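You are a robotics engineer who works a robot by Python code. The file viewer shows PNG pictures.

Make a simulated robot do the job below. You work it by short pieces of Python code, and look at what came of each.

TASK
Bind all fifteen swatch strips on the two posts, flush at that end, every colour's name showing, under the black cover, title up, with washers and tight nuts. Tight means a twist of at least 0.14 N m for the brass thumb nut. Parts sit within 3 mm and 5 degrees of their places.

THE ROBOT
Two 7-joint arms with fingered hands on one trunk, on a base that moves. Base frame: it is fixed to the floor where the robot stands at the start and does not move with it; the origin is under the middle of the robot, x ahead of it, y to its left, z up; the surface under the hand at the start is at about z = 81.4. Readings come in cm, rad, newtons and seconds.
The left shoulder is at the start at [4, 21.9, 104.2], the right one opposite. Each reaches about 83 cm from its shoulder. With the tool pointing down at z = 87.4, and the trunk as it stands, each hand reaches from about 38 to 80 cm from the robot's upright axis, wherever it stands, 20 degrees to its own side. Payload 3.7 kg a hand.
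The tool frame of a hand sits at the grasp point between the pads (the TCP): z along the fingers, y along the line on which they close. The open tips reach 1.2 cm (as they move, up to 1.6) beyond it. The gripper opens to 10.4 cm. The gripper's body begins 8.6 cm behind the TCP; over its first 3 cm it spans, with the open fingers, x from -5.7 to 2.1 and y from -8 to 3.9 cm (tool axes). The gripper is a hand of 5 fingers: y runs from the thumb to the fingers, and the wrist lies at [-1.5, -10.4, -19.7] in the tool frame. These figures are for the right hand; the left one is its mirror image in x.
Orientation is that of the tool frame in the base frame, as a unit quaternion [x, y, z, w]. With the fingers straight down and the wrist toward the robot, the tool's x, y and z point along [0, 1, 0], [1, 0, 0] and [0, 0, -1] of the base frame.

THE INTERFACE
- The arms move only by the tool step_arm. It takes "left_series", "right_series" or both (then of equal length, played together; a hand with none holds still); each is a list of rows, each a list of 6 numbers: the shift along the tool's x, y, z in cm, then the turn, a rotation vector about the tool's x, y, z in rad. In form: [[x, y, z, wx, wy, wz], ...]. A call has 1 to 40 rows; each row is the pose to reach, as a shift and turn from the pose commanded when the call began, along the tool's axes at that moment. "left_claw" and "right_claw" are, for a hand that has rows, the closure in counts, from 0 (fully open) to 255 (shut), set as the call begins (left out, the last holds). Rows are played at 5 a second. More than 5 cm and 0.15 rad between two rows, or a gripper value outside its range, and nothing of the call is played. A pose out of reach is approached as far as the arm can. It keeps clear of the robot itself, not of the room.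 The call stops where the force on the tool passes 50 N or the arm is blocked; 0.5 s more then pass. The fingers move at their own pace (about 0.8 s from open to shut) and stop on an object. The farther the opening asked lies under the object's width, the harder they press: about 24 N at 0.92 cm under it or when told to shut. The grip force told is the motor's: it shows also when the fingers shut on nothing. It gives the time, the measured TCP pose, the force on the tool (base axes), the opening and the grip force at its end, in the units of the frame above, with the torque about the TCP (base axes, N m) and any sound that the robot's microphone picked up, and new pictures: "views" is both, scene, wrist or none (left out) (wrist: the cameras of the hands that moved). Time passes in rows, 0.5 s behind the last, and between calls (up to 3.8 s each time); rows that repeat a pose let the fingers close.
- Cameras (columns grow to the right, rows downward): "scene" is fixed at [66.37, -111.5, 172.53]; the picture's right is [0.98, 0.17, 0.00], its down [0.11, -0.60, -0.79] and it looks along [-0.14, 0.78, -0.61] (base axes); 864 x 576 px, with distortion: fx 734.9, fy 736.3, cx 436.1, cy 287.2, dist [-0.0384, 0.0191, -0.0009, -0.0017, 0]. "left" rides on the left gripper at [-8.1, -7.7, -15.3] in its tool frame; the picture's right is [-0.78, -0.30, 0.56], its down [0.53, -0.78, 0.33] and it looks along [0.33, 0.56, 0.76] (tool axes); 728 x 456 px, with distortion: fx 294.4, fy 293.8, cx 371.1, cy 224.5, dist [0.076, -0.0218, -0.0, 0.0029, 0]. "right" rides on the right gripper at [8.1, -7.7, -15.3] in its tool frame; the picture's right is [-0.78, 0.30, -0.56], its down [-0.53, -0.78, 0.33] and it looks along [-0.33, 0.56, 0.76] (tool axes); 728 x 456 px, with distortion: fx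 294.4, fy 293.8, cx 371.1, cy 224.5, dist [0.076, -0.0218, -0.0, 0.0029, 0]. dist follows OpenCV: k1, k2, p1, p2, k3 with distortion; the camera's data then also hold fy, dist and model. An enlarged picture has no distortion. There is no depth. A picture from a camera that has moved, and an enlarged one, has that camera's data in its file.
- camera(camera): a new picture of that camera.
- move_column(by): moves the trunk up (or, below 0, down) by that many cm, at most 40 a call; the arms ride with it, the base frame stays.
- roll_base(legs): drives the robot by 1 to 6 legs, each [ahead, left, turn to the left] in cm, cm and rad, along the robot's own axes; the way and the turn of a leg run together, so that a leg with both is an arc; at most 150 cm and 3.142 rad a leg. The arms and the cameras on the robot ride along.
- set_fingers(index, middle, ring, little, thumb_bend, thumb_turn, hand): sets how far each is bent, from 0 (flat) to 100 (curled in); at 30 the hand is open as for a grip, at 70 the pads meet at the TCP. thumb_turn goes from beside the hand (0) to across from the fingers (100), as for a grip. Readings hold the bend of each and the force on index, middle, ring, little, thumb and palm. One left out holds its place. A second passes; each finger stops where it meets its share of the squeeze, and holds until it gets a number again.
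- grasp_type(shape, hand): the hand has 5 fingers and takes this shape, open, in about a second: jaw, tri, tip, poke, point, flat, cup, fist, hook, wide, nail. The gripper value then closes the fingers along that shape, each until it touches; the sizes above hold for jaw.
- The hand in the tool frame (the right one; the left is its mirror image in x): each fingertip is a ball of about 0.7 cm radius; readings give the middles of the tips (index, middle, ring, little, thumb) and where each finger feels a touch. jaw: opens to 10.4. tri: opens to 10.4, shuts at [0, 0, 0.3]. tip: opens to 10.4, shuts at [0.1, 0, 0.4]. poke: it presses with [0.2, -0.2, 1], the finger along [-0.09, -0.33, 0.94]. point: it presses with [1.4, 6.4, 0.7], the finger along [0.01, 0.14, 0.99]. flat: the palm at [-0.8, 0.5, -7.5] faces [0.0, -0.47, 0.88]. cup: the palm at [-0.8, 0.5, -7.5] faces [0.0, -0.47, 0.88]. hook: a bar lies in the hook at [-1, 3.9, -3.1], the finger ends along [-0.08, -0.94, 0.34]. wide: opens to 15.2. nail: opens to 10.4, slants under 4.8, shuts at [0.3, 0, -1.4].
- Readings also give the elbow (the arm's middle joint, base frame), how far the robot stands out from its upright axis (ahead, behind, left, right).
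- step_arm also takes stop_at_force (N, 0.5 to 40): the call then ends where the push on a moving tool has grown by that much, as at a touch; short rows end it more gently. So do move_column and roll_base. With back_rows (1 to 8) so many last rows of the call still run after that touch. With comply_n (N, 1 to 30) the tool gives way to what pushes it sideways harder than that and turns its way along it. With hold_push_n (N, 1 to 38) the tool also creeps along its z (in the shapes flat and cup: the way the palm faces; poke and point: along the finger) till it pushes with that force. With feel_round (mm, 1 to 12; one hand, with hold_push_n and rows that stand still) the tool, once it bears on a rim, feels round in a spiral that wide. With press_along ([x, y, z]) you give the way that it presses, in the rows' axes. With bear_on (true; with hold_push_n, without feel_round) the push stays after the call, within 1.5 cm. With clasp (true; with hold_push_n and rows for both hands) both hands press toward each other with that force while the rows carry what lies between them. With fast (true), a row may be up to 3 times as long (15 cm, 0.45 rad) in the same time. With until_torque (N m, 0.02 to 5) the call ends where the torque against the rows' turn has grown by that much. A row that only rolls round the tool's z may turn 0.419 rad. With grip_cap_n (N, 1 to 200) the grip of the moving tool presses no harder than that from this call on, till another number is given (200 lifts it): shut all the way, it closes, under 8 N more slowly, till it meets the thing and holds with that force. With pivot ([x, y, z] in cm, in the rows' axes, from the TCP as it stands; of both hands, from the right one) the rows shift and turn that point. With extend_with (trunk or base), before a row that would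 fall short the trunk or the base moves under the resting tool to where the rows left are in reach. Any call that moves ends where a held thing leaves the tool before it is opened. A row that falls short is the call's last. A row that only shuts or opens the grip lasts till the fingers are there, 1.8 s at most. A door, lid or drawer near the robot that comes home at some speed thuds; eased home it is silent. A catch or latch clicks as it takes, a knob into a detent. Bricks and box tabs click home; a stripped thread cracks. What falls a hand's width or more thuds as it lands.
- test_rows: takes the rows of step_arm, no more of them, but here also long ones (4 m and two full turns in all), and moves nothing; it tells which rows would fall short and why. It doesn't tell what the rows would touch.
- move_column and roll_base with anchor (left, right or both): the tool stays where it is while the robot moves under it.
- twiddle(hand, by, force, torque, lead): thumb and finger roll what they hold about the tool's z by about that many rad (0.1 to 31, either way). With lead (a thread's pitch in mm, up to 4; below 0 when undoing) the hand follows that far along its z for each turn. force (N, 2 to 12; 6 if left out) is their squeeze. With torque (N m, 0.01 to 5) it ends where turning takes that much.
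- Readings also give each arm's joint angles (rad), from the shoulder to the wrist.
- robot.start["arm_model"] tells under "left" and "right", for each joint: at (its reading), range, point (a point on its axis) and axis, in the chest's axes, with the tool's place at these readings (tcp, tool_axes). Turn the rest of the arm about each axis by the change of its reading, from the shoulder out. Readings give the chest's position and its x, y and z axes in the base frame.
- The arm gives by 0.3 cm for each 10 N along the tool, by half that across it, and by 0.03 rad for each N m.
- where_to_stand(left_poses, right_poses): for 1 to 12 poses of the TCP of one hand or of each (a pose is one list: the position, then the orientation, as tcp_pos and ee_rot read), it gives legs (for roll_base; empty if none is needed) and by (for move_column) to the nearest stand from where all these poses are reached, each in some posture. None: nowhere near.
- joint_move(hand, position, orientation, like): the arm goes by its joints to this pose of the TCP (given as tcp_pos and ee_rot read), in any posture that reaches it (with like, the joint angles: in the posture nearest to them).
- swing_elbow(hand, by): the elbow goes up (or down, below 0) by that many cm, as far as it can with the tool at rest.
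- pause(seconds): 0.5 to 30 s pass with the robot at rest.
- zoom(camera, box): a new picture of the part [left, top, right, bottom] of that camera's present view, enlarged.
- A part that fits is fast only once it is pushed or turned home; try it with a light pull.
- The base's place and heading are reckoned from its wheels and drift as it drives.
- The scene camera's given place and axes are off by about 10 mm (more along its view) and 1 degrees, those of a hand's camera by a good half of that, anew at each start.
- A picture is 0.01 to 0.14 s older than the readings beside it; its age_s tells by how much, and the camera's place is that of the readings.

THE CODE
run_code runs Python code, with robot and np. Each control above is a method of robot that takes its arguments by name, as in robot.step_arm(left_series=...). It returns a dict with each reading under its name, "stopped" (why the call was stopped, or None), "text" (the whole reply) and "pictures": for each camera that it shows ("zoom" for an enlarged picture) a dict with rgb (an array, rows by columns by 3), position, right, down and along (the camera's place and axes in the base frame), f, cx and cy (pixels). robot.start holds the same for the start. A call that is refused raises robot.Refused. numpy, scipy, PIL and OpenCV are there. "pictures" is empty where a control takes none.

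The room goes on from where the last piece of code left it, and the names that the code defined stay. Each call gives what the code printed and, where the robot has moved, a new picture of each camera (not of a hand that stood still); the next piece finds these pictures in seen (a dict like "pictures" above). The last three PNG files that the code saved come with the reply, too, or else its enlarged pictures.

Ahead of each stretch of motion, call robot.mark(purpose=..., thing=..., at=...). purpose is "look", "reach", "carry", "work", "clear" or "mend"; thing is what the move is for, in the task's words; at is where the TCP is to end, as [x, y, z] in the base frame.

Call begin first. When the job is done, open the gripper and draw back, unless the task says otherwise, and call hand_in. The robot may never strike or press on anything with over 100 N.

Request:
begin()

```text
The code runs in /workdir/runs/start0.
t: 0.0
left_tcp_pos: [47.67, 27.56, 105.18]
left_ee_rot: [0.707, 0.707, -0.001, 0.0]
left_force: [-0.3, -0.5, -1.2]
left_torque: [-0.02, 0.0, 0.0]
left_finger_gap: 10.36
left_grasp_force: 0.1
left_shape: jaw
left_bend: [30.0, 30.0, 30.0, 30.0, 30.0, 97.0]
left_finger forces: [0.1, 0.1, 0.1, 0.1, 0.0, 0.0]
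left_fingertips: [[-0.6, 5.78, 0.35], [1.14, 5.92, 0.39], [2.77, 5.96, -0.02], [4.29, 5.7, -2.02], [-0.04, -5.81, 0.24]]
left_joint angles: [1.414, 0.82, -0.572, 1.862, 1.131, -2.011, 0.674]
left_elbow: [26.45, 44.27, 102.32]
right_tcp_pos: [45.76, -20.9, 113.43]
right_ee_rot: [0.707, 0.707, 0.0, 0.0]
right_force: [0.4, -0.1, -0.1]
right_torque: [-0.01, -0.03, -0.02]
right_finger_gap: 10.35
right_grasp_force: 0.1
right_shape: jaw
right_bend: [30.0, 30.0, 30.0, 30.0, 30.0, 97.0]
right_finger forces: [0.0, 0.0, 0.0, 0.0, 0.1, 0.0]
right_fingertips: [[0.65, 5.79, 0.36], [-1.13, 5.9, 0.4], [-2.8, 5.89, 0.04], [-4.24, 5.67, -1.94], [-0.02, -5.95, 0.19]]
right_joint angles: [1.859, 0.724, -0.916, 1.735, -1.789, 2.007, -2.267]
right_elbow: [27.7, -41.73, 112.6]
trunk travel left (down, up): [-27.9, 19.2]
robot x, y, heading: [-0.04, 0.17, 0.004]
stands out: [55.2, 40.7, 52.4, 49.6]
chest position: [0.2, -0.0, 104.2]
chest axes: [[1.0, 0.0, -0.0016], [0.0, 1.0, -0.0003], [0.0016, 0.0003, 1.0]]
at 0 s; pictures: scene, right, left
```

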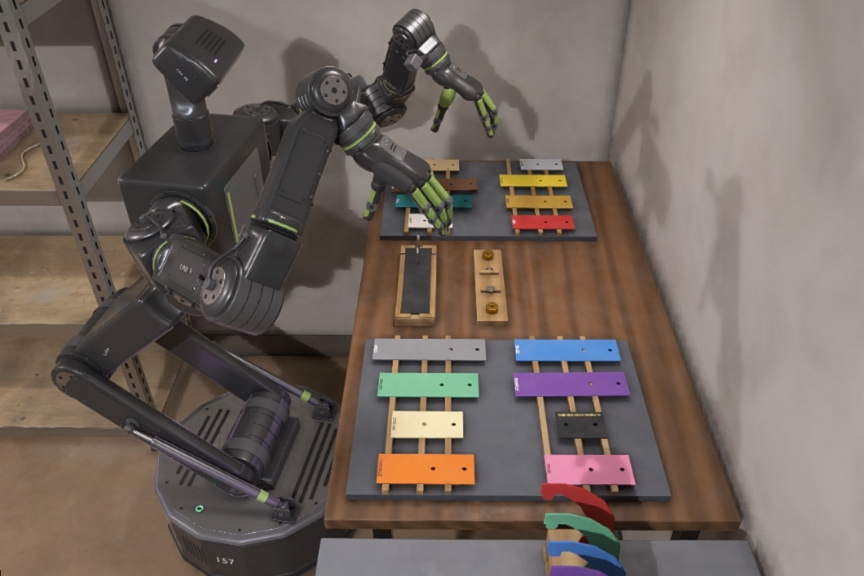

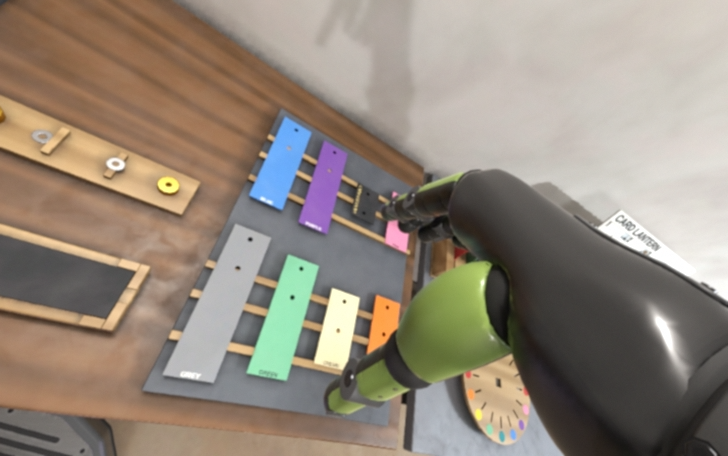

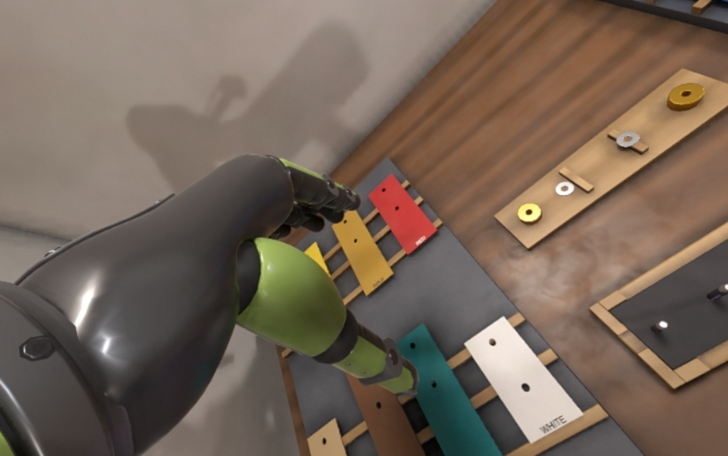

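```python
print(robot.start.keys())
for k,v in robot.start['pictures'].items():
    print(k,{a:(b if a!='rgb' else b.shape) for a,b in v.items()})
print(robot.start['arm_model'])
from PIL import Image
def Z(cam,box,name):
    r=robot.zoom(camera=cam,box=box)
    p=r['pictures']['zoom']
    Image.fromarray(p['rgb']).save(name)
    return p
z1=Z('scene',[380,230,530,330],'z1.png')
z2=Z('scene',[370,150,610,250],'z2.png')
z3=Z('scene',[340,325,680,510],'z3.png')
print({a:(b if a!='rgb' else b.shape) for a,b in z1.items()})
```

```text
dict_keys(['stopped', 'text', 't', 'left_tcp_pos', 'left_ee_rot', 'left_force', 'left_torque', 'left_finger_gap', 'left_grasp_force', 'left_shape', 'left_bend', 'left_finger forces', 'left_fingertips', 'left_joint angles', 'left_elbow', 'right_tcp_pos', 'right_ee_rot', 'right_force', 'right_torque', 'right_finger_gap', 'right_grasp_force', 'right_shape', 'right_bend', 'right_finger forces', 'right_fingertips', 'right_joint angles', 'right_elbow', 'trunk travel left (down, up)', 'robot x, y, heading', 'stands out', 'chest position', 'chest axes', 'pictures', 'arm_model'])
scene {'position': array([  66.37, -111.5 ,  172.53]), 'right': array([0.9847, 0.1744, 0.    ]), 'down': array([ 0.1065, -0.6015, -0.7917]), 'along': array([-0.1381,  0.7796, -0.6109]), 'f': 734.9, 'cx': 436.1, 'cy': 287.2, 'fy': 736.3, 'dist': array([-0.0384,  0.0191, -0.0009, -0.0017,  0.    ]), 'model': 'radial', 'age_s': 0.076, 'rgb': (576, 864, 3)}
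right {'position': array([ 38.13, -12.85, 128.7 ]), 'right': array([ 0.2948, -0.7764,  0.5569]), 'down': array([-0.7768, -0.5341, -0.3334]), 'along': array([ 0.5564, -0.3344, -0.7607]), 'f': 294.4, 'cx': 371.1, 'cy': 224.5, 'fy': 293.8, 'dist': array([ 0.076 , -0.0218, -0.    ,  0.0029,  0.    ]), 'model': 'radial', 'age_s': 0.049, 'rgb': (456, 728, 3)}
left {'position': array([ 39.96,  19.49, 120.45]), 'right': array([-0.2959, -0.7764, -0.5564]), 'down': array([-0.7773,  0.5342, -0.3322]), 'along': array([ 0.5552,  0.3342, -0.7616]), 'f': 294.4, 'cx': 371.1, 'cy': 224.5, 'fy': 293.8, 'dist': array([ 0.076 , -0.0218, -0.    ,  0.0029,  0.    ]), 'model': 'radial', 'age_s': 0.028, 'rgb': (456, 728, 3)}
{'left': {'at': [1.41319, 0.82065, -0.57299, 1.86262, 1.13167, -2.01114, 0.67405], 'range': [[-1.15192, 2.96706], [-0.40143, 2.56563], [-2.56563, 2.56563], [0.03491, 2.51327], [-2.86234, 2.86234], [-2.00713, 2.00713], [-3.00197, 3.00197]], 'point': [[3.83, 15.03, 0.07], [3.83, 21.89, 0.07], [10.24, 28.85, -0.93], [26.24, 44.35, -1.74], [30.7, 40.25, 5.68], [36.8, 29.01, 20.93], [40.12, 29.01, 16.55]], 'axis': [[0.0, -1.0, -0.0003], [0.1553, -0.0003, 0.9879], [-0.6735, -0.7316, 0.1057], [0.5231, -0.5727, -0.6312], [-0.3064, 0.5647, -0.7663], [-0.4974, -0.7814, -0.3769], [-0.6035, -0.0004, 0.7973]], 'slides': [False, False, False, False, False, False, False], 'tcp': [47.29, 27.51, 1.23], 'tool_axes': [[-0.0003, 1.0, 0.0002], [1.0, 0.0003, 0.0021], [0.0021, 0.0002, -1.0]]}, 'right': {'at': [1.85895, 0.72361, -0.91682, 1.73433, -1.78949, 2.00765, -2.26788], 'range': [[-1.15192, 2.96706], [-0.40143, 2.56563], [-2.56563, 2.56563], [0.03491, 2.51327], [-2.86234, 2.86234], [-2.00713, 2.00713], [-3.00197, 3.00197]], 'point': [[3.83, -15.09, 0.06], [3.83, -21.94, 0.06], [10.66, -28.24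, 2.1], [27.27, -41.75, 8.31], [30.75, -36.36, 15.43], [34.89, -22.53, 29.14], [38.21, -22.53, 24.76]], 'axis': [[0.0, -1.0, -0.0003], [0.2858, 0.0003, -0.9583], [0.7182, -0.6621, 0.214], [-0.6128, -0.4561, 0.6453], [0.2083, 0.6945, 0.6887], [-0.6112, 0.6421, -0.4627], [0.6037, 0.0001, -0.7972]], 'slides': [False, False, False, False, False, False, False], 'tcp': [45.39, -21.03, 9.44], 'tool_axes': [[0.0, 1.0, 0.0002], [1.0, 0.0, 0.0024], [0.0024, 0.0002, -1.0]]}}
{'position': array([  66.37, -111.5 ,  172.53]), 'right': array([0.9847, 0.1744, 0.    ]), 'down': array([ 0.1065, -0.6015, -0.7917]), 'along': array([-0.1381,  0.7796, -0.6109]), 'f': 4229.1, 'cx': 322.5, 'cy': 329.0, 'age_s': 0.076, 'rgb': (576, 864, 3)}
at 0 s; pictures: z1.png, z2.png, z3.png
```

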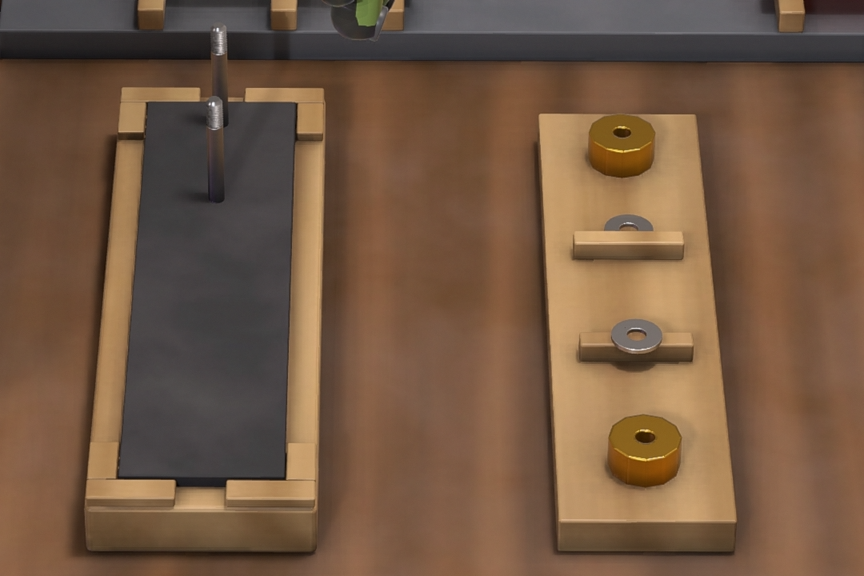

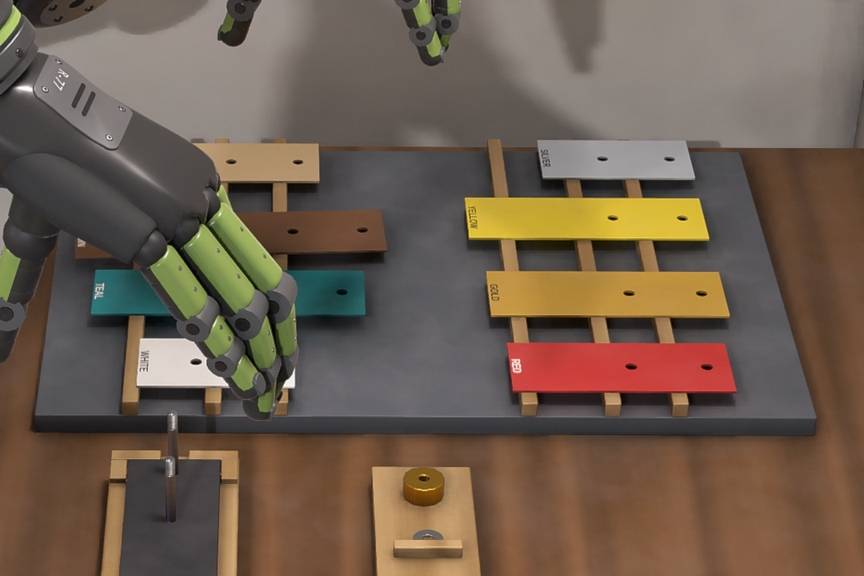

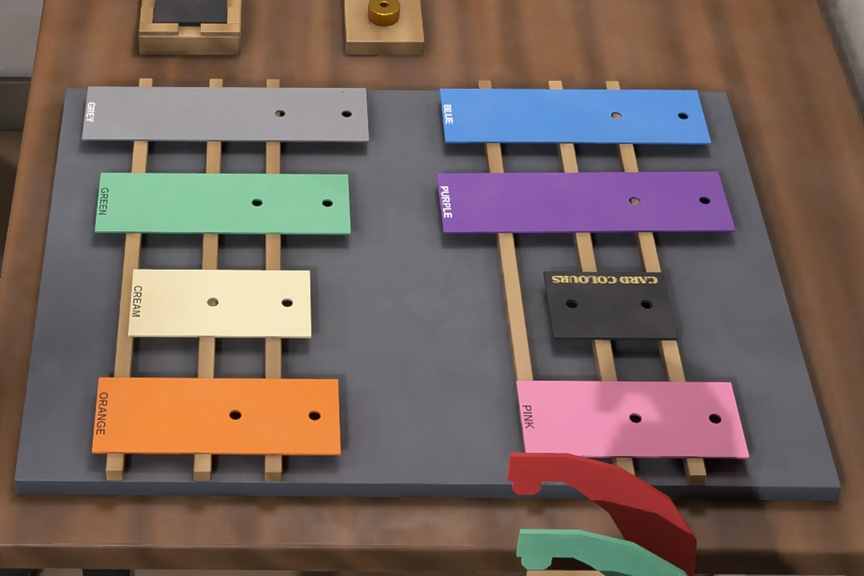

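```python
z1=Z('scene',[395,225,455,275],'z1.png')
z2=Z('left',[480,40,728,260],'z2.png')
z3=Z('left',[570,220,728,400],'z3.png')
```

```text
at 0 s; pictures: z1.png, z2.png, z3.png
```

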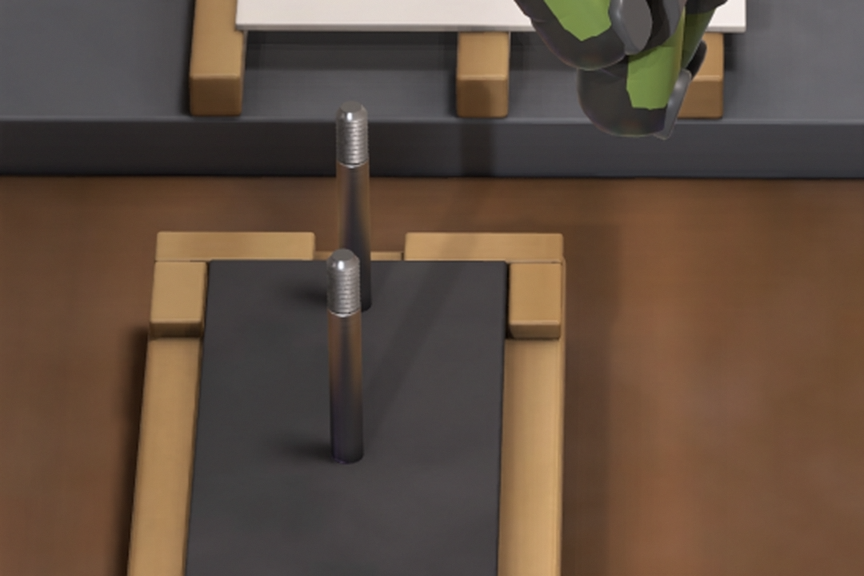

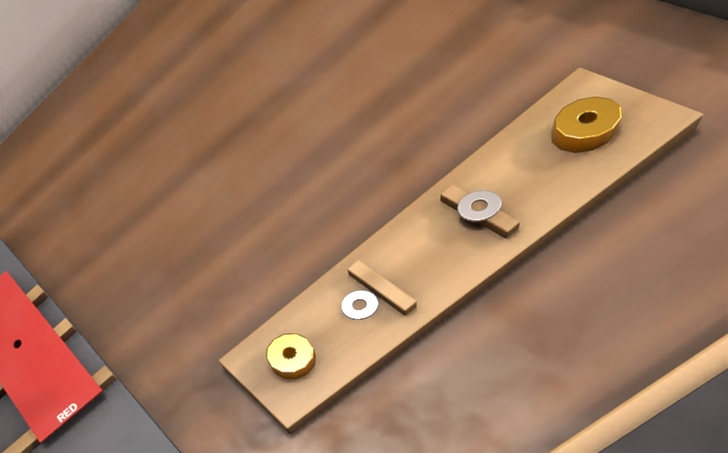

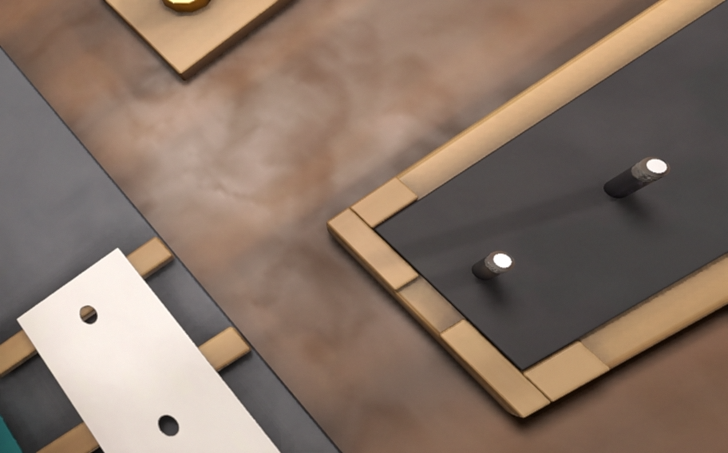

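```python
import cv2, pickle
from scipy.spatial.transform import Rotation as Rot
from scipy.optimize import least_squares
np.set_printoptions(precision=3,suppress=True,linewidth=150)
def ray(p,uv):
    uv=np.array(uv,float)
    if 'dist' in p and p['dist'] is not None:
        K=np.array([[p['f'],0,p['cx']],[0,p.get('fy',p['f']),p['cy']],[0,0,1.]])
        n=cv2.undistortPoints(uv.reshape(-1,1,2),K,np.array(p['dist'],float)).reshape(2)
    else:
        n=np.array([(uv[0]-p['cx'])/p['f'],(uv[1]-p['cy'])/p.get('fy',p['f'])])
    d=n[0]*np.array(p['right'])+n[1]*np.array(p['down'])+np.array(p['along'])
    return np.array(p['position'],float),d/np.linalg.norm(d)
def onz(p,uv,z):
    o,d=ray(p,uv); return o+d*(z-o[2])/d[2]
def proj(p,X):
    X=np.array(X,float)-np.array(p['position'])
    x=X@np.array(p['right']);y=X@np.array(p['down']);z=X@np.array(p['along'])
    x=x/z;y=y/z
    if 'dist' in p and p['dist'] is not None:
        k1,k2,p1,p2,k3=p['dist'];r2=x*x+y*y
        s=1+k1*r2+k2*r2*r2+k3*r2**3
        x,y=x*s+2*p1*x*y+p2*(r2+2*x*x), y*s+p1*(r2+2*y*y)+2*p2*x*y
    return np.stack([x*p['f']+p['cx'],y*p.get('fy',p['f'])+p['cy']],-1)
def tri(obs):
    A=np.zeros((3,3));b=np.zeros(3)
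    for p,uv in obs:
        o,d=ray(p,uv);M=np.eye(3)-np.outer(d,d);A+=M;b+=M@o
    X=np.linalg.solve(A,b)
    res=[np.linalg.norm((np.eye(3)-np.outer(ray(p,uv)[1],ray(p,uv)[1]))@(X-ray(p,uv)[0])) for p,uv in obs]
    return X,res
zr1=Z('right',[140,190,420,400],'z1.png')
zr2=Z('right',[230,100,430,260],'z2.png')
zr3=Z('right',[0,80,240,340],'z3.png')
```

```text
at 0 s; pictures: z1.png, z2.png, z3.png
```

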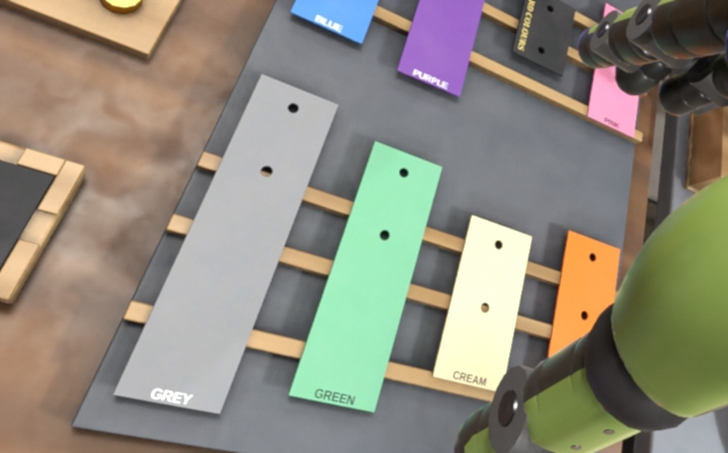

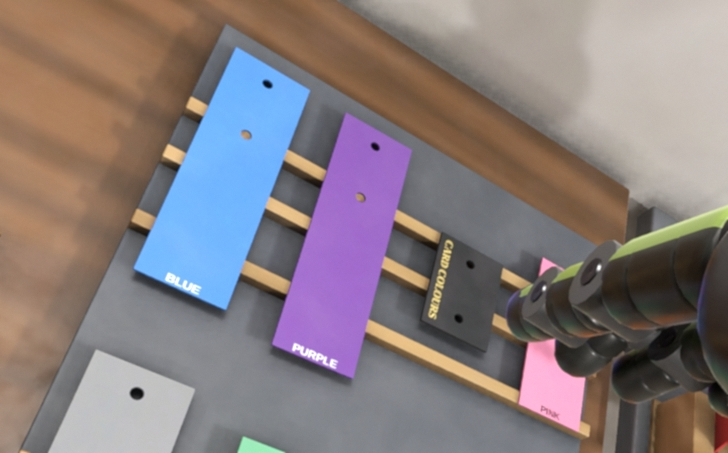

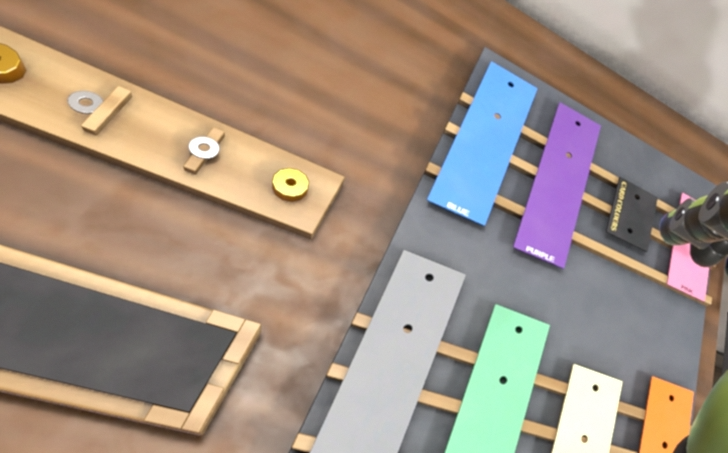

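```python
import time
S0=robot.start['pictures']
def grab(cam,cx,cy,w):
    W,H=(864,576) if cam=='scene' else (728,456)
    h=w*H/W
    l=min(max(cx-w/2,0),W-w);t=min(max(cy-h/2,0),H-h)
    return robot.zoom(camera=cam,box=[int(l),int(t),int(l+w),int(t+h)])['pictures']['zoom']
t0=time.time()
tiles={}
for cam,(x0,x1,y0,y1,w) in dict(scene=(340,680,150,510,144),right=(0,420,90,420,144),left=(290,728,60,456,144)).items():
    W,H=(864,576) if cam=='scene' else (728,456)
    h=w*H/W
    tiles[cam]=[]
    for cx in np.arange(x0+w/2,x1+w*0.4,w*0.85):
        for cy in np.arange(y0+h/2,y1+h*0.4,h*0.85):
            tiles[cam].append(grab(cam,cx,cy,w))
    print(cam,len(tiles[cam]),time.time()-t0)
def ortho(tl,xr,yr,z,res=20,corr=None):
    # image: up=+x, right=-y
    xs=xr[1]-(np.arange(int((xr[1]-xr[0])*res))+.5)/res
    ys=yr[1]-(np.arange(int((yr[1]-yr[0])*res))+.5)/res
    X=np.stack(list(np.meshgrid(xs,ys,indexing='ij'))+[np.full((len(xs),len(ys)),z)],-1)
    out=np.zeros(X.shape,np.uint8);best=np.zeros(X.shape[:2])
    for p in tl:
        q=corr(p) if corr else p
        uv=proj(q,X).astype(np.float32)
        H,W=p['rgb'].shape[:2]
        m=np.minimum(np.minimum(uv[...,0],W-1-uv[...,0]),np.minimum(uv[...,1],H-1-uv[...,1]))
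        im=cv2.remap(p['rgb'],uv[...,0],uv[...,1],cv2.INTER_LINEAR)
        s=m>best;out[s]=im[s];best[s]=m[s]
    return out
for cam in tiles:
    Image.fromarray(ortho(tiles[cam],(30,90),(-50,50),83.5,12)).save(f'o_{cam}.png')
```

```text
scene 15 15.563911437988281
right 20 31.463398933410645
left 24 54.40582871437073
at 0 s; pictures: o_scene.png, o_right.png, o_left.png
```

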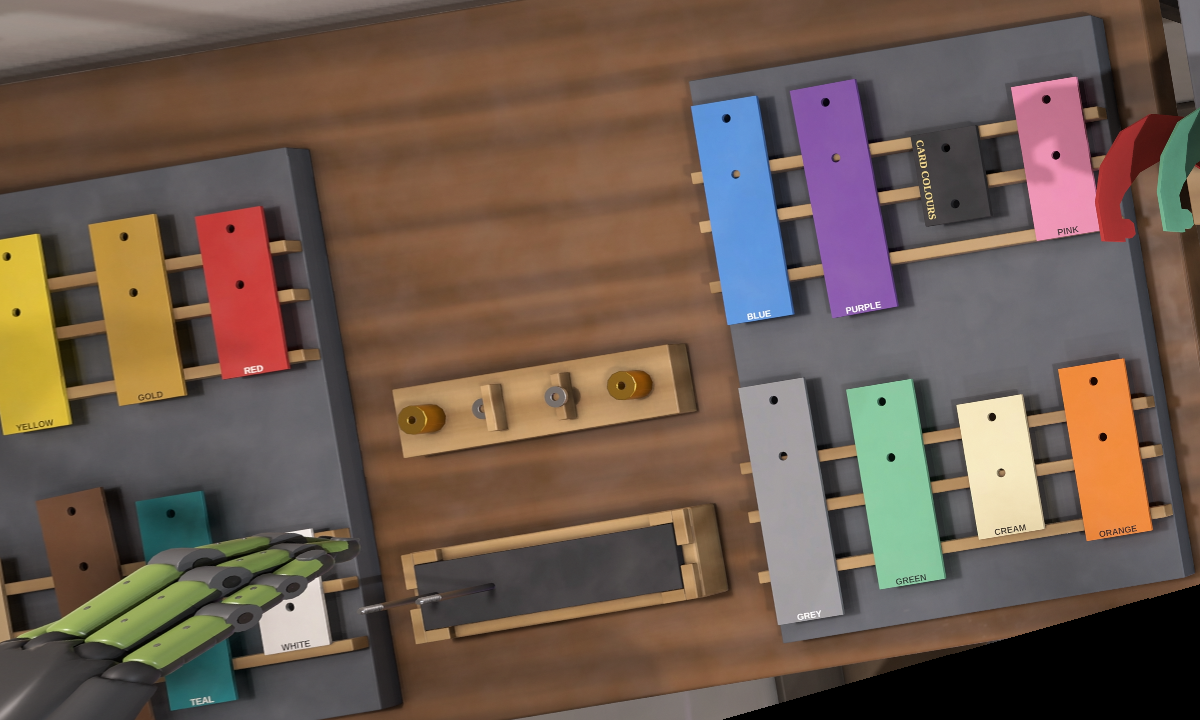

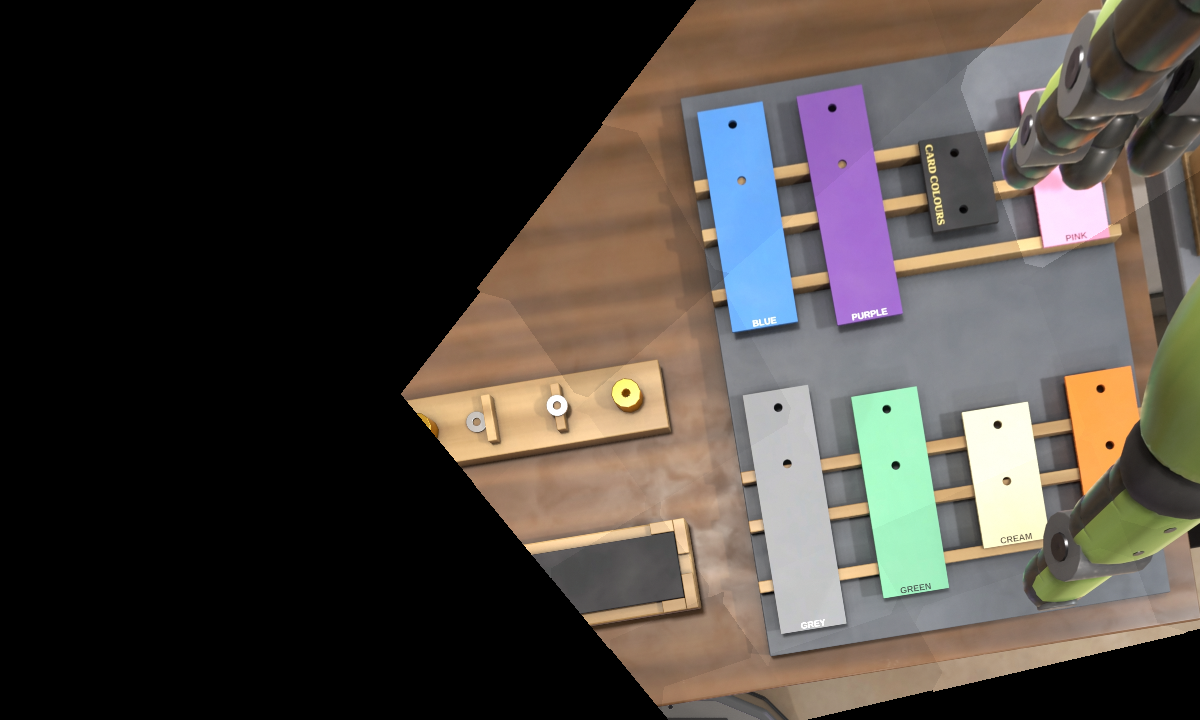

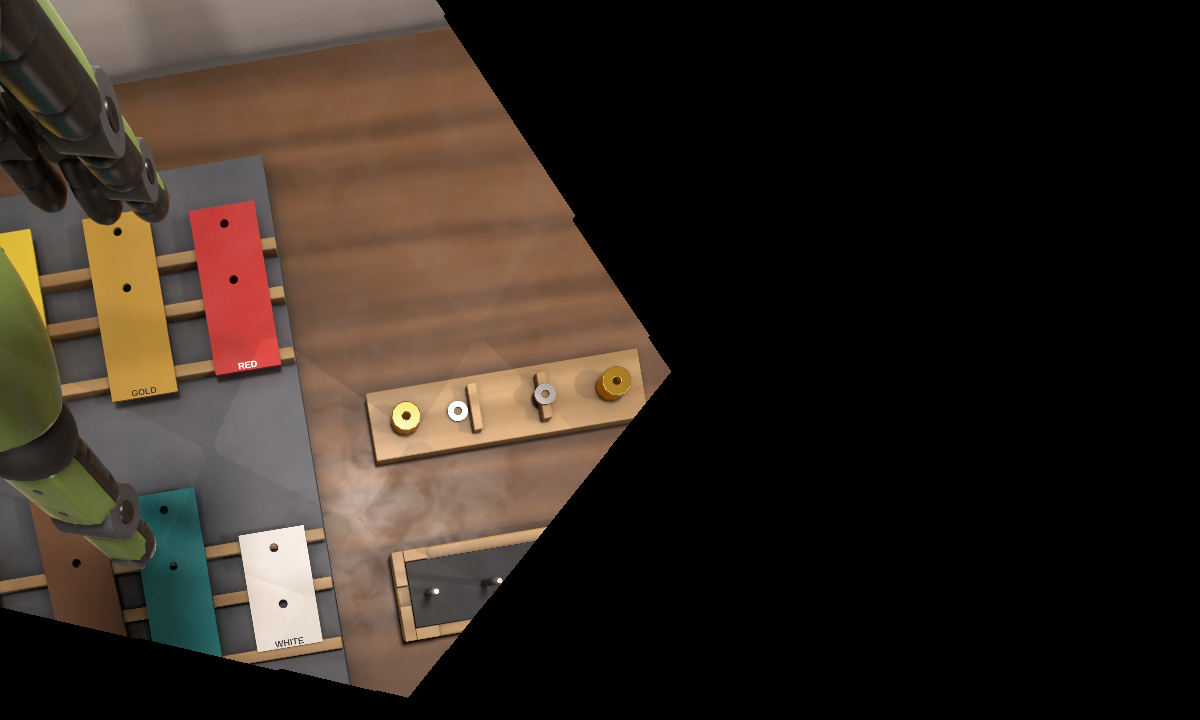

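```python
from scipy import ndimage as ndi
def px2xy(u,v,xr=(30,90),yr=(-50,50),res=12): return np.array([xr[1]-v/res,yr[1]-u/res])
def holefit(tl,xy,z,r=0.8,res=60,corr=None,dbg=None):
    xy=np.array(xy,float)
    for it in range(2):
        im=ortho(tl,(xy[0]-r,xy[0]+r+1e-6),(xy[1]-r,xy[1]+r+1e-6),z,res,corr).astype(float)
        im=cv2.GaussianBlur(im,(0,0),1.0)
        n=im.shape[0];yy,xx=np.mgrid[:n,:n];rr=np.hypot(yy-n/2+.5,xx-n/2+.5)/res
        bg=np.median(im[(rr>0.55)&(rr<0.75)],0)
        d=np.linalg.norm(im-bg,axis=2)
        th=0.4*np.percentile(d[rr<0.35],60)
        m=ndi.binary_fill_holes(ndi.binary_closing(d>th,iterations=2))
        lab,k=ndi.label(m)
        l=np.bincount(lab[rr<0.35],minlength=k+1)[1:].argmax()+1
        m=lab==l
        cy,cx=ndi.center_of_mass(m)
        xy=np.array([xy[0]+r-(cy+.5)/res,xy[1]+r-(cx+.5)/res])
    if dbg is not None:
        o=im.astype(np.uint8).copy();o[m^ndi.binary_erosion(m)]=[255,0,255];dbg.append(o)
    return xy,2*np.sqrt(m.sum()/np.pi)/res
G={'scene':dict(blue=[(726,118),(736,174)],purple=[(825,102),(836,157)],cover=[(946,148),(955,203)],pink=[(1046,99),(1056,155)],grey=[(773,400),(783,456)],green=[(881,401),(891,457)],cream=[(992,417),(1001,473)],orange=[(1093,381),(1103,437)],red=[(230,229),(240,285)],gold=[(124,237),(133,292)],yellow=[(7,257),(16,312)],brown=[(71,511),(83,566)],teal=[(171,514),None],white=[None,(290,607)]),
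'right':dict(blue=[(732,124),(741,181)],purple=[(832,108),(842,164)],cover=[(954,153),(963,209)],grey=[(778,407),(787,464)],green=[(886,409),(896,465)],cream=[(997,425),(1006,481)],orange=[(1100,388),(1110,445)]),
'left':dict(red=[(224,223),(233,279)],gold=[(117,231),(127,288)],brown=[None,(76,563)],teal=[(164,510),(173,566)],white=[(274,547),(283,604)])}
OBS={};dbg=[]
for cam in G:
    for n,l in G[cam].items():
        for i,uv in enumerate(l):
            if uv is None: continue
            xy,d=holefit(tiles[cam],px2xy(*uv),83.5,dbg=dbg)
            OBS[(cam,n,i)]=np.r_[xy,83.5]
            print(cam,n,i,xy,round(d,3))
dbg=[cv2.resize(d,(96,96)) for d in dbg]
while len(dbg)%12: dbg.append(np.zeros_like(dbg[0]))
Image.fromarray(np.vstack([np.hstack(dbg[i:i+12]) for i in range(0,len(dbg),12)])).save('dbg.png')
```

```text
scene blue 0 [ 80.131 -10.536] 0.717
scene blue 1 [ 75.474 -11.311] 0.76
scene purple 0 [ 81.475 -18.79 ] 0.725
scene purple 1 [ 76.829 -19.645] 0.763
scene cover 0 [ 77.667 -28.821] 0.727
scene cover 1 [ 73.003 -29.608] 0.739
scene pink 0 [ 81.718 -37.191] 0.732
scene pink 1 [ 77.056 -38.01 ] 0.708
scene grey 0 [ 56.647 -14.477] 0.721
scene grey 1 [ 51.995 -15.252] 0.741
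scene green 0 [ 56.526 -23.475] 0.718
scene green 1 [ 51.87  -24.256] 0.716
scene cream 0 [ 55.243 -32.664] 0.707
scene cream 1 [ 50.593 -33.426] 0.745
scene orange 0 [ 58.224 -41.137] 0.7
scene orange 1 [ 53.573 -41.911] 0.707
scene red 0 [70.935 30.786] 0.723
scene red 1 [66.275 29.999] 0.724
scene gold 0 [70.272 39.658] 0.724
scene gold 1 [65.618 38.87 ] 0.727
scene yellow 0 [68.613 49.421] 0.71
scene yellow 1 [63.956 48.625] 0.713
scene brown 0 [47.398 44.032] 0.728
scene brown 1 [42.787 43.012] 0.738
scene teal 0 [47.187 35.766] 0.744
scene white 1 [39.414 25.823] 0.731
right blue 0 [ 79.619 -11.056] 0.704
right blue 1 [ 74.956 -11.809] 0.756
right purple 0 [ 80.995 -19.355] 0.709
right purple 1 [ 76.343 -20.201] 0.778
right cover 0 [ 77.253 -29.544] 0.723
right cover 1 [ 72.555 -30.303] 0.719
right grey 0 [ 56.036 -14.85 ] 0.722
right grey 1 [ 51.43  -15.602] 0.629
right green 0 [ 55.902 -23.894] 0.718
right green 1 [ 51.22  -24.649] 0.724
right cream 0 [ 54.603 -33.145] 0.7
right cream 1 [ 49.911 -33.911] 0.732
right orange 0 [ 57.602 -41.72 ] 0.703
right orange 1 [ 52.902 -42.49 ] 0.713
left red 0 [71.378 31.311] 0.726
left red 1 [66.696 30.529] 0.726
left gold 0 [70.687 40.204] 0.716
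left gold 1 [66.01  39.424] 0.72
left brown 1 [43.054 43.626] 0.724
left teal 0 [47.488 36.336] 0.726
left teal 1 [42.809 35.554] 0.718
left white 0 [44.349 27.173] 0.748
left white 1 [39.681 26.4  ] 0.74
at 0 s; pictures: dbg.png
```

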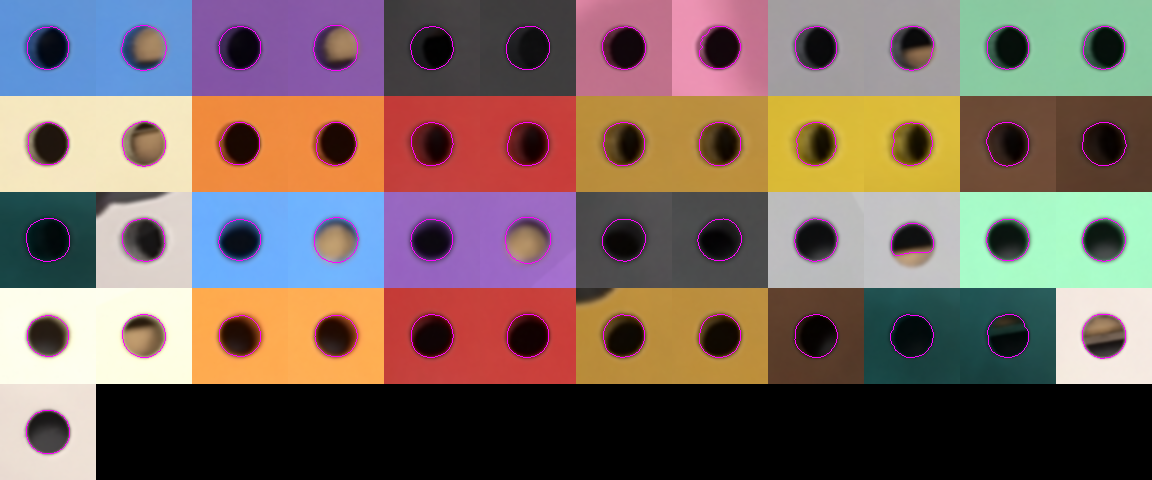

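```python
def sheet(ims,cols):
    ims=list(ims)
    h=max(i.shape[0] for i in ims);w=max(i.shape[1] for i in ims)
    ims=[np.pad(i,((0,h-i.shape[0]),(0,w-i.shape[1]),(0,0))) for i in ims]
    while len(ims)%cols: ims.append(np.zeros_like(ims[0]))
    return np.vstack([np.hstack(ims[i:i+cols]) for i in range(0,len(ims),cols)])
def save(a,n): Image.fromarray(a).save(n)
save(sheet([ortho(tiles[c],(51,62),(-7,20),83.5,40) for c in ['scene','right','left']],1),'a.png')
save(sheet([ortho(tiles[c],(36,48),(-11,19),83.5,36) for c in ['scene','right','left']],1),'b.png')
zf=Z('scene',[410,80,510,146],'c.png')
```

```text
at 0 s; pictures: a.png, b.png, c.png
```

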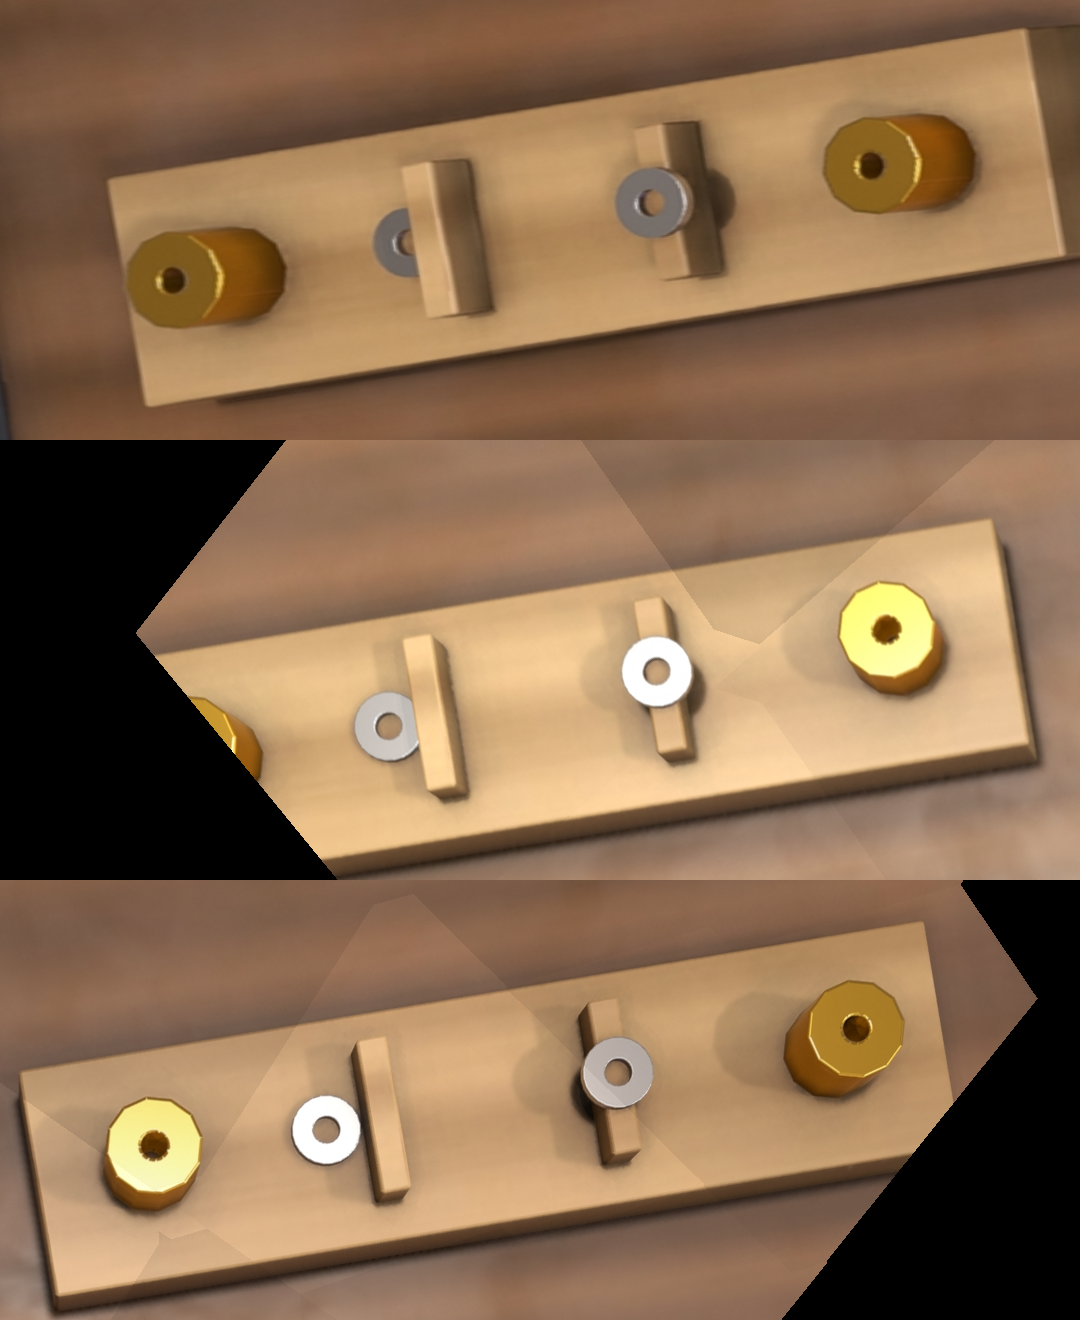

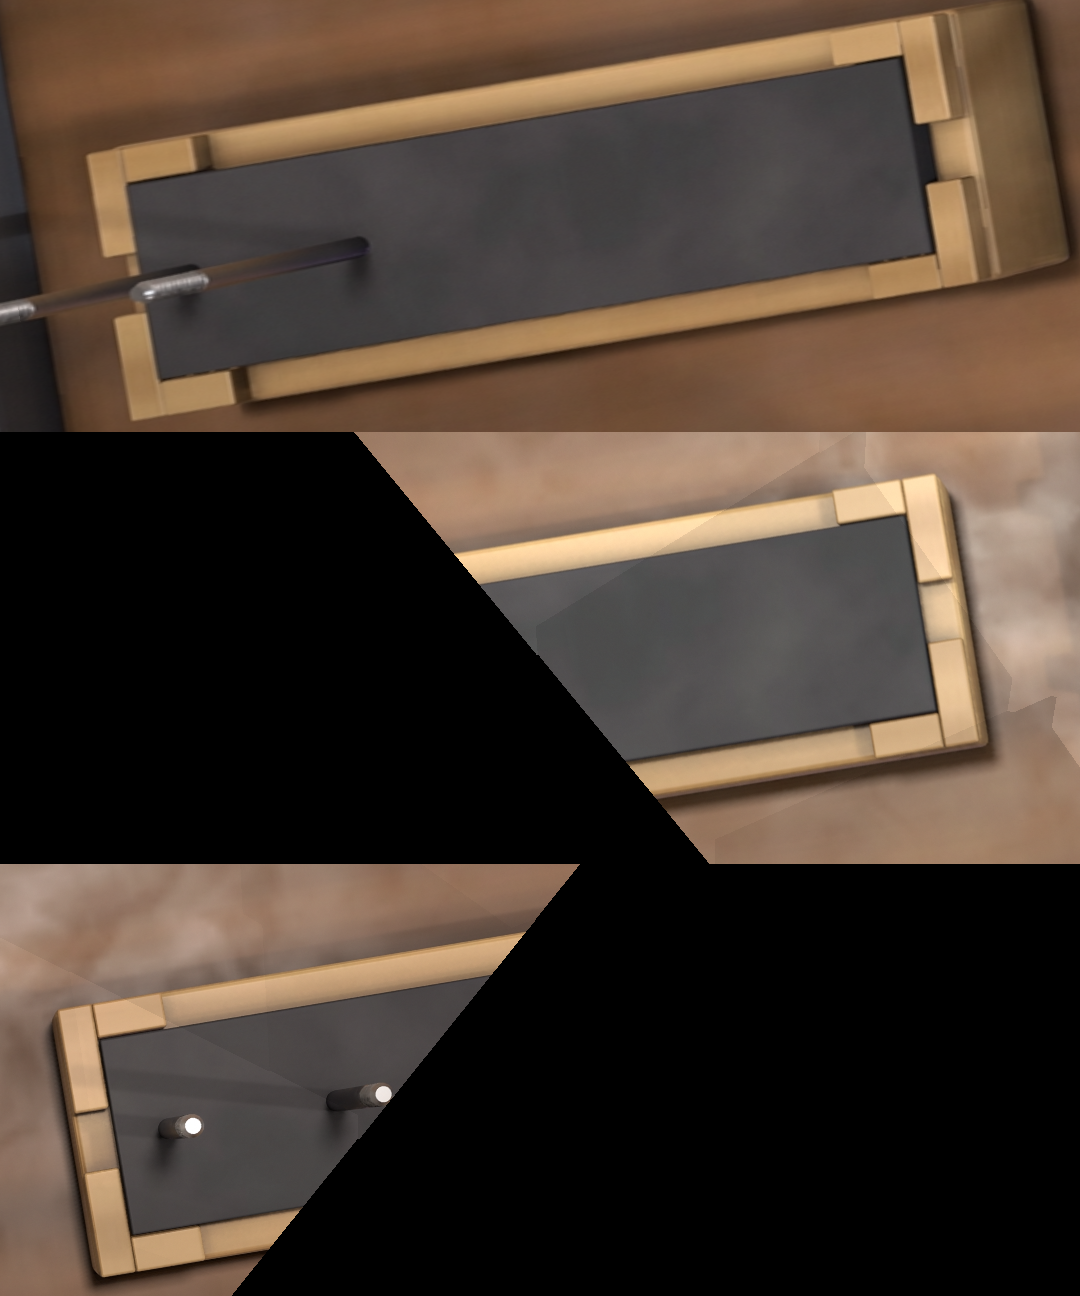

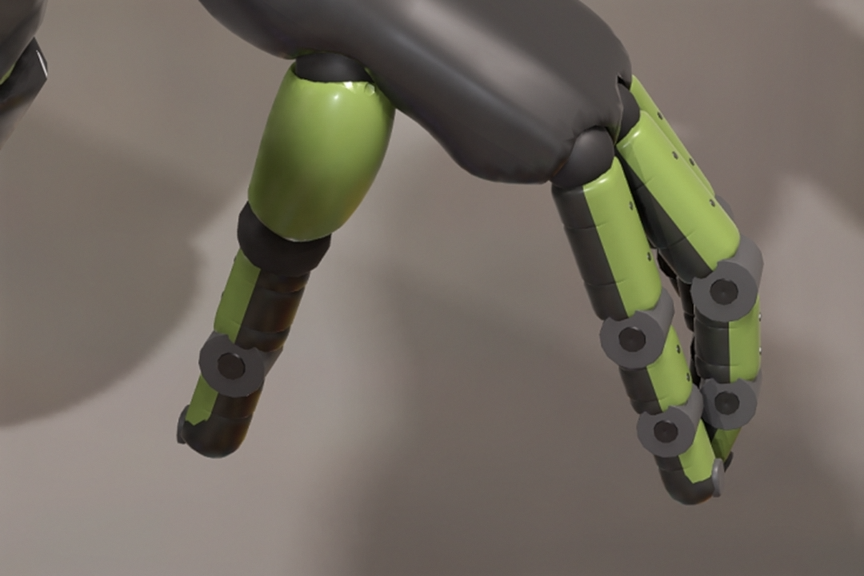

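```python
BA=[]  # (cam, pose dict, normalized xy, point name, sigma(rad))
def posed(p): return {k:np.array(p[k],float) for k in ['position','right','down','along']}
def addobs_X(cam,p,X,name,sig=0.0006):
    v=np.array(X)-p['position'];n=np.array([v@p['right'],v@p['down']])/(v@p['along'])
    BA.append((cam,posed(p),n,name,sig))
def addobs_px(cam,p,uv,name,sig=0.0006):
    o,d=ray(p,uv);addobs_X(cam,p,o+d*30,name,sig)
for (cam,n,i),X in OBS.items():
    if (cam,n,i)==('right','grey',1): continue
    addobs_X(cam,tiles[cam][0],X,f'{n}{i}',0.0002 if cam=='scene' else 0.0006)
A={'scene':dict(nutL=(172,280),nutR=(871,165),wR=(650,202),bTL=(108,180),bBL=(146,406),bTR=(1025,29),bBR=(1063,256)),
'right':dict(nutR=(887,188),wR=(657,231),wL=(389,286),bTR=(992,79),bBR=(1029,304)),
'left':dict(nutL=(154,265),nutR=(857,148),wL=(326,249),wR=(618,192),bTL=(20,192),bBL=(56,417),bTR=(923,41))}
for cam in A:
    for n,uv in A[cam].items(): addobs_X(cam,tiles[cam][0],np.r_[px2xy(uv[0]+.5,uv[1]+.5,(51,62),(-7,20),40),83.5],n,0.0003 if cam=='scene' else 0.001)
A={'scene':dict(jTL=(128,184),jBL=(160,380),jTR=(901,58),jBR=(934,254)),'right':dict(jTR=(905,84),jBR=(937,280)),'left':dict(jTL=(102,175),jBL=(133,370),post0=(193,262),post1=(383,230))}
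for cam in A:
    for n,uv in A[cam].items(): addobs_X(cam,tiles[cam][0],np.r_[px2xy(uv[0]+.5,uv[1]+.5,(36,48),(-11,19),36),83.5],n,0.0004 if cam=='scene' else 0.0012)
zp=Z('scene',[395,228,443,260],'z1.png');print(zp['f'])
zl=Z('left',[645,275,728,345],'z2.png')
```

```text
11509.4
at 0 s; pictures: z1.png, z2.png
```

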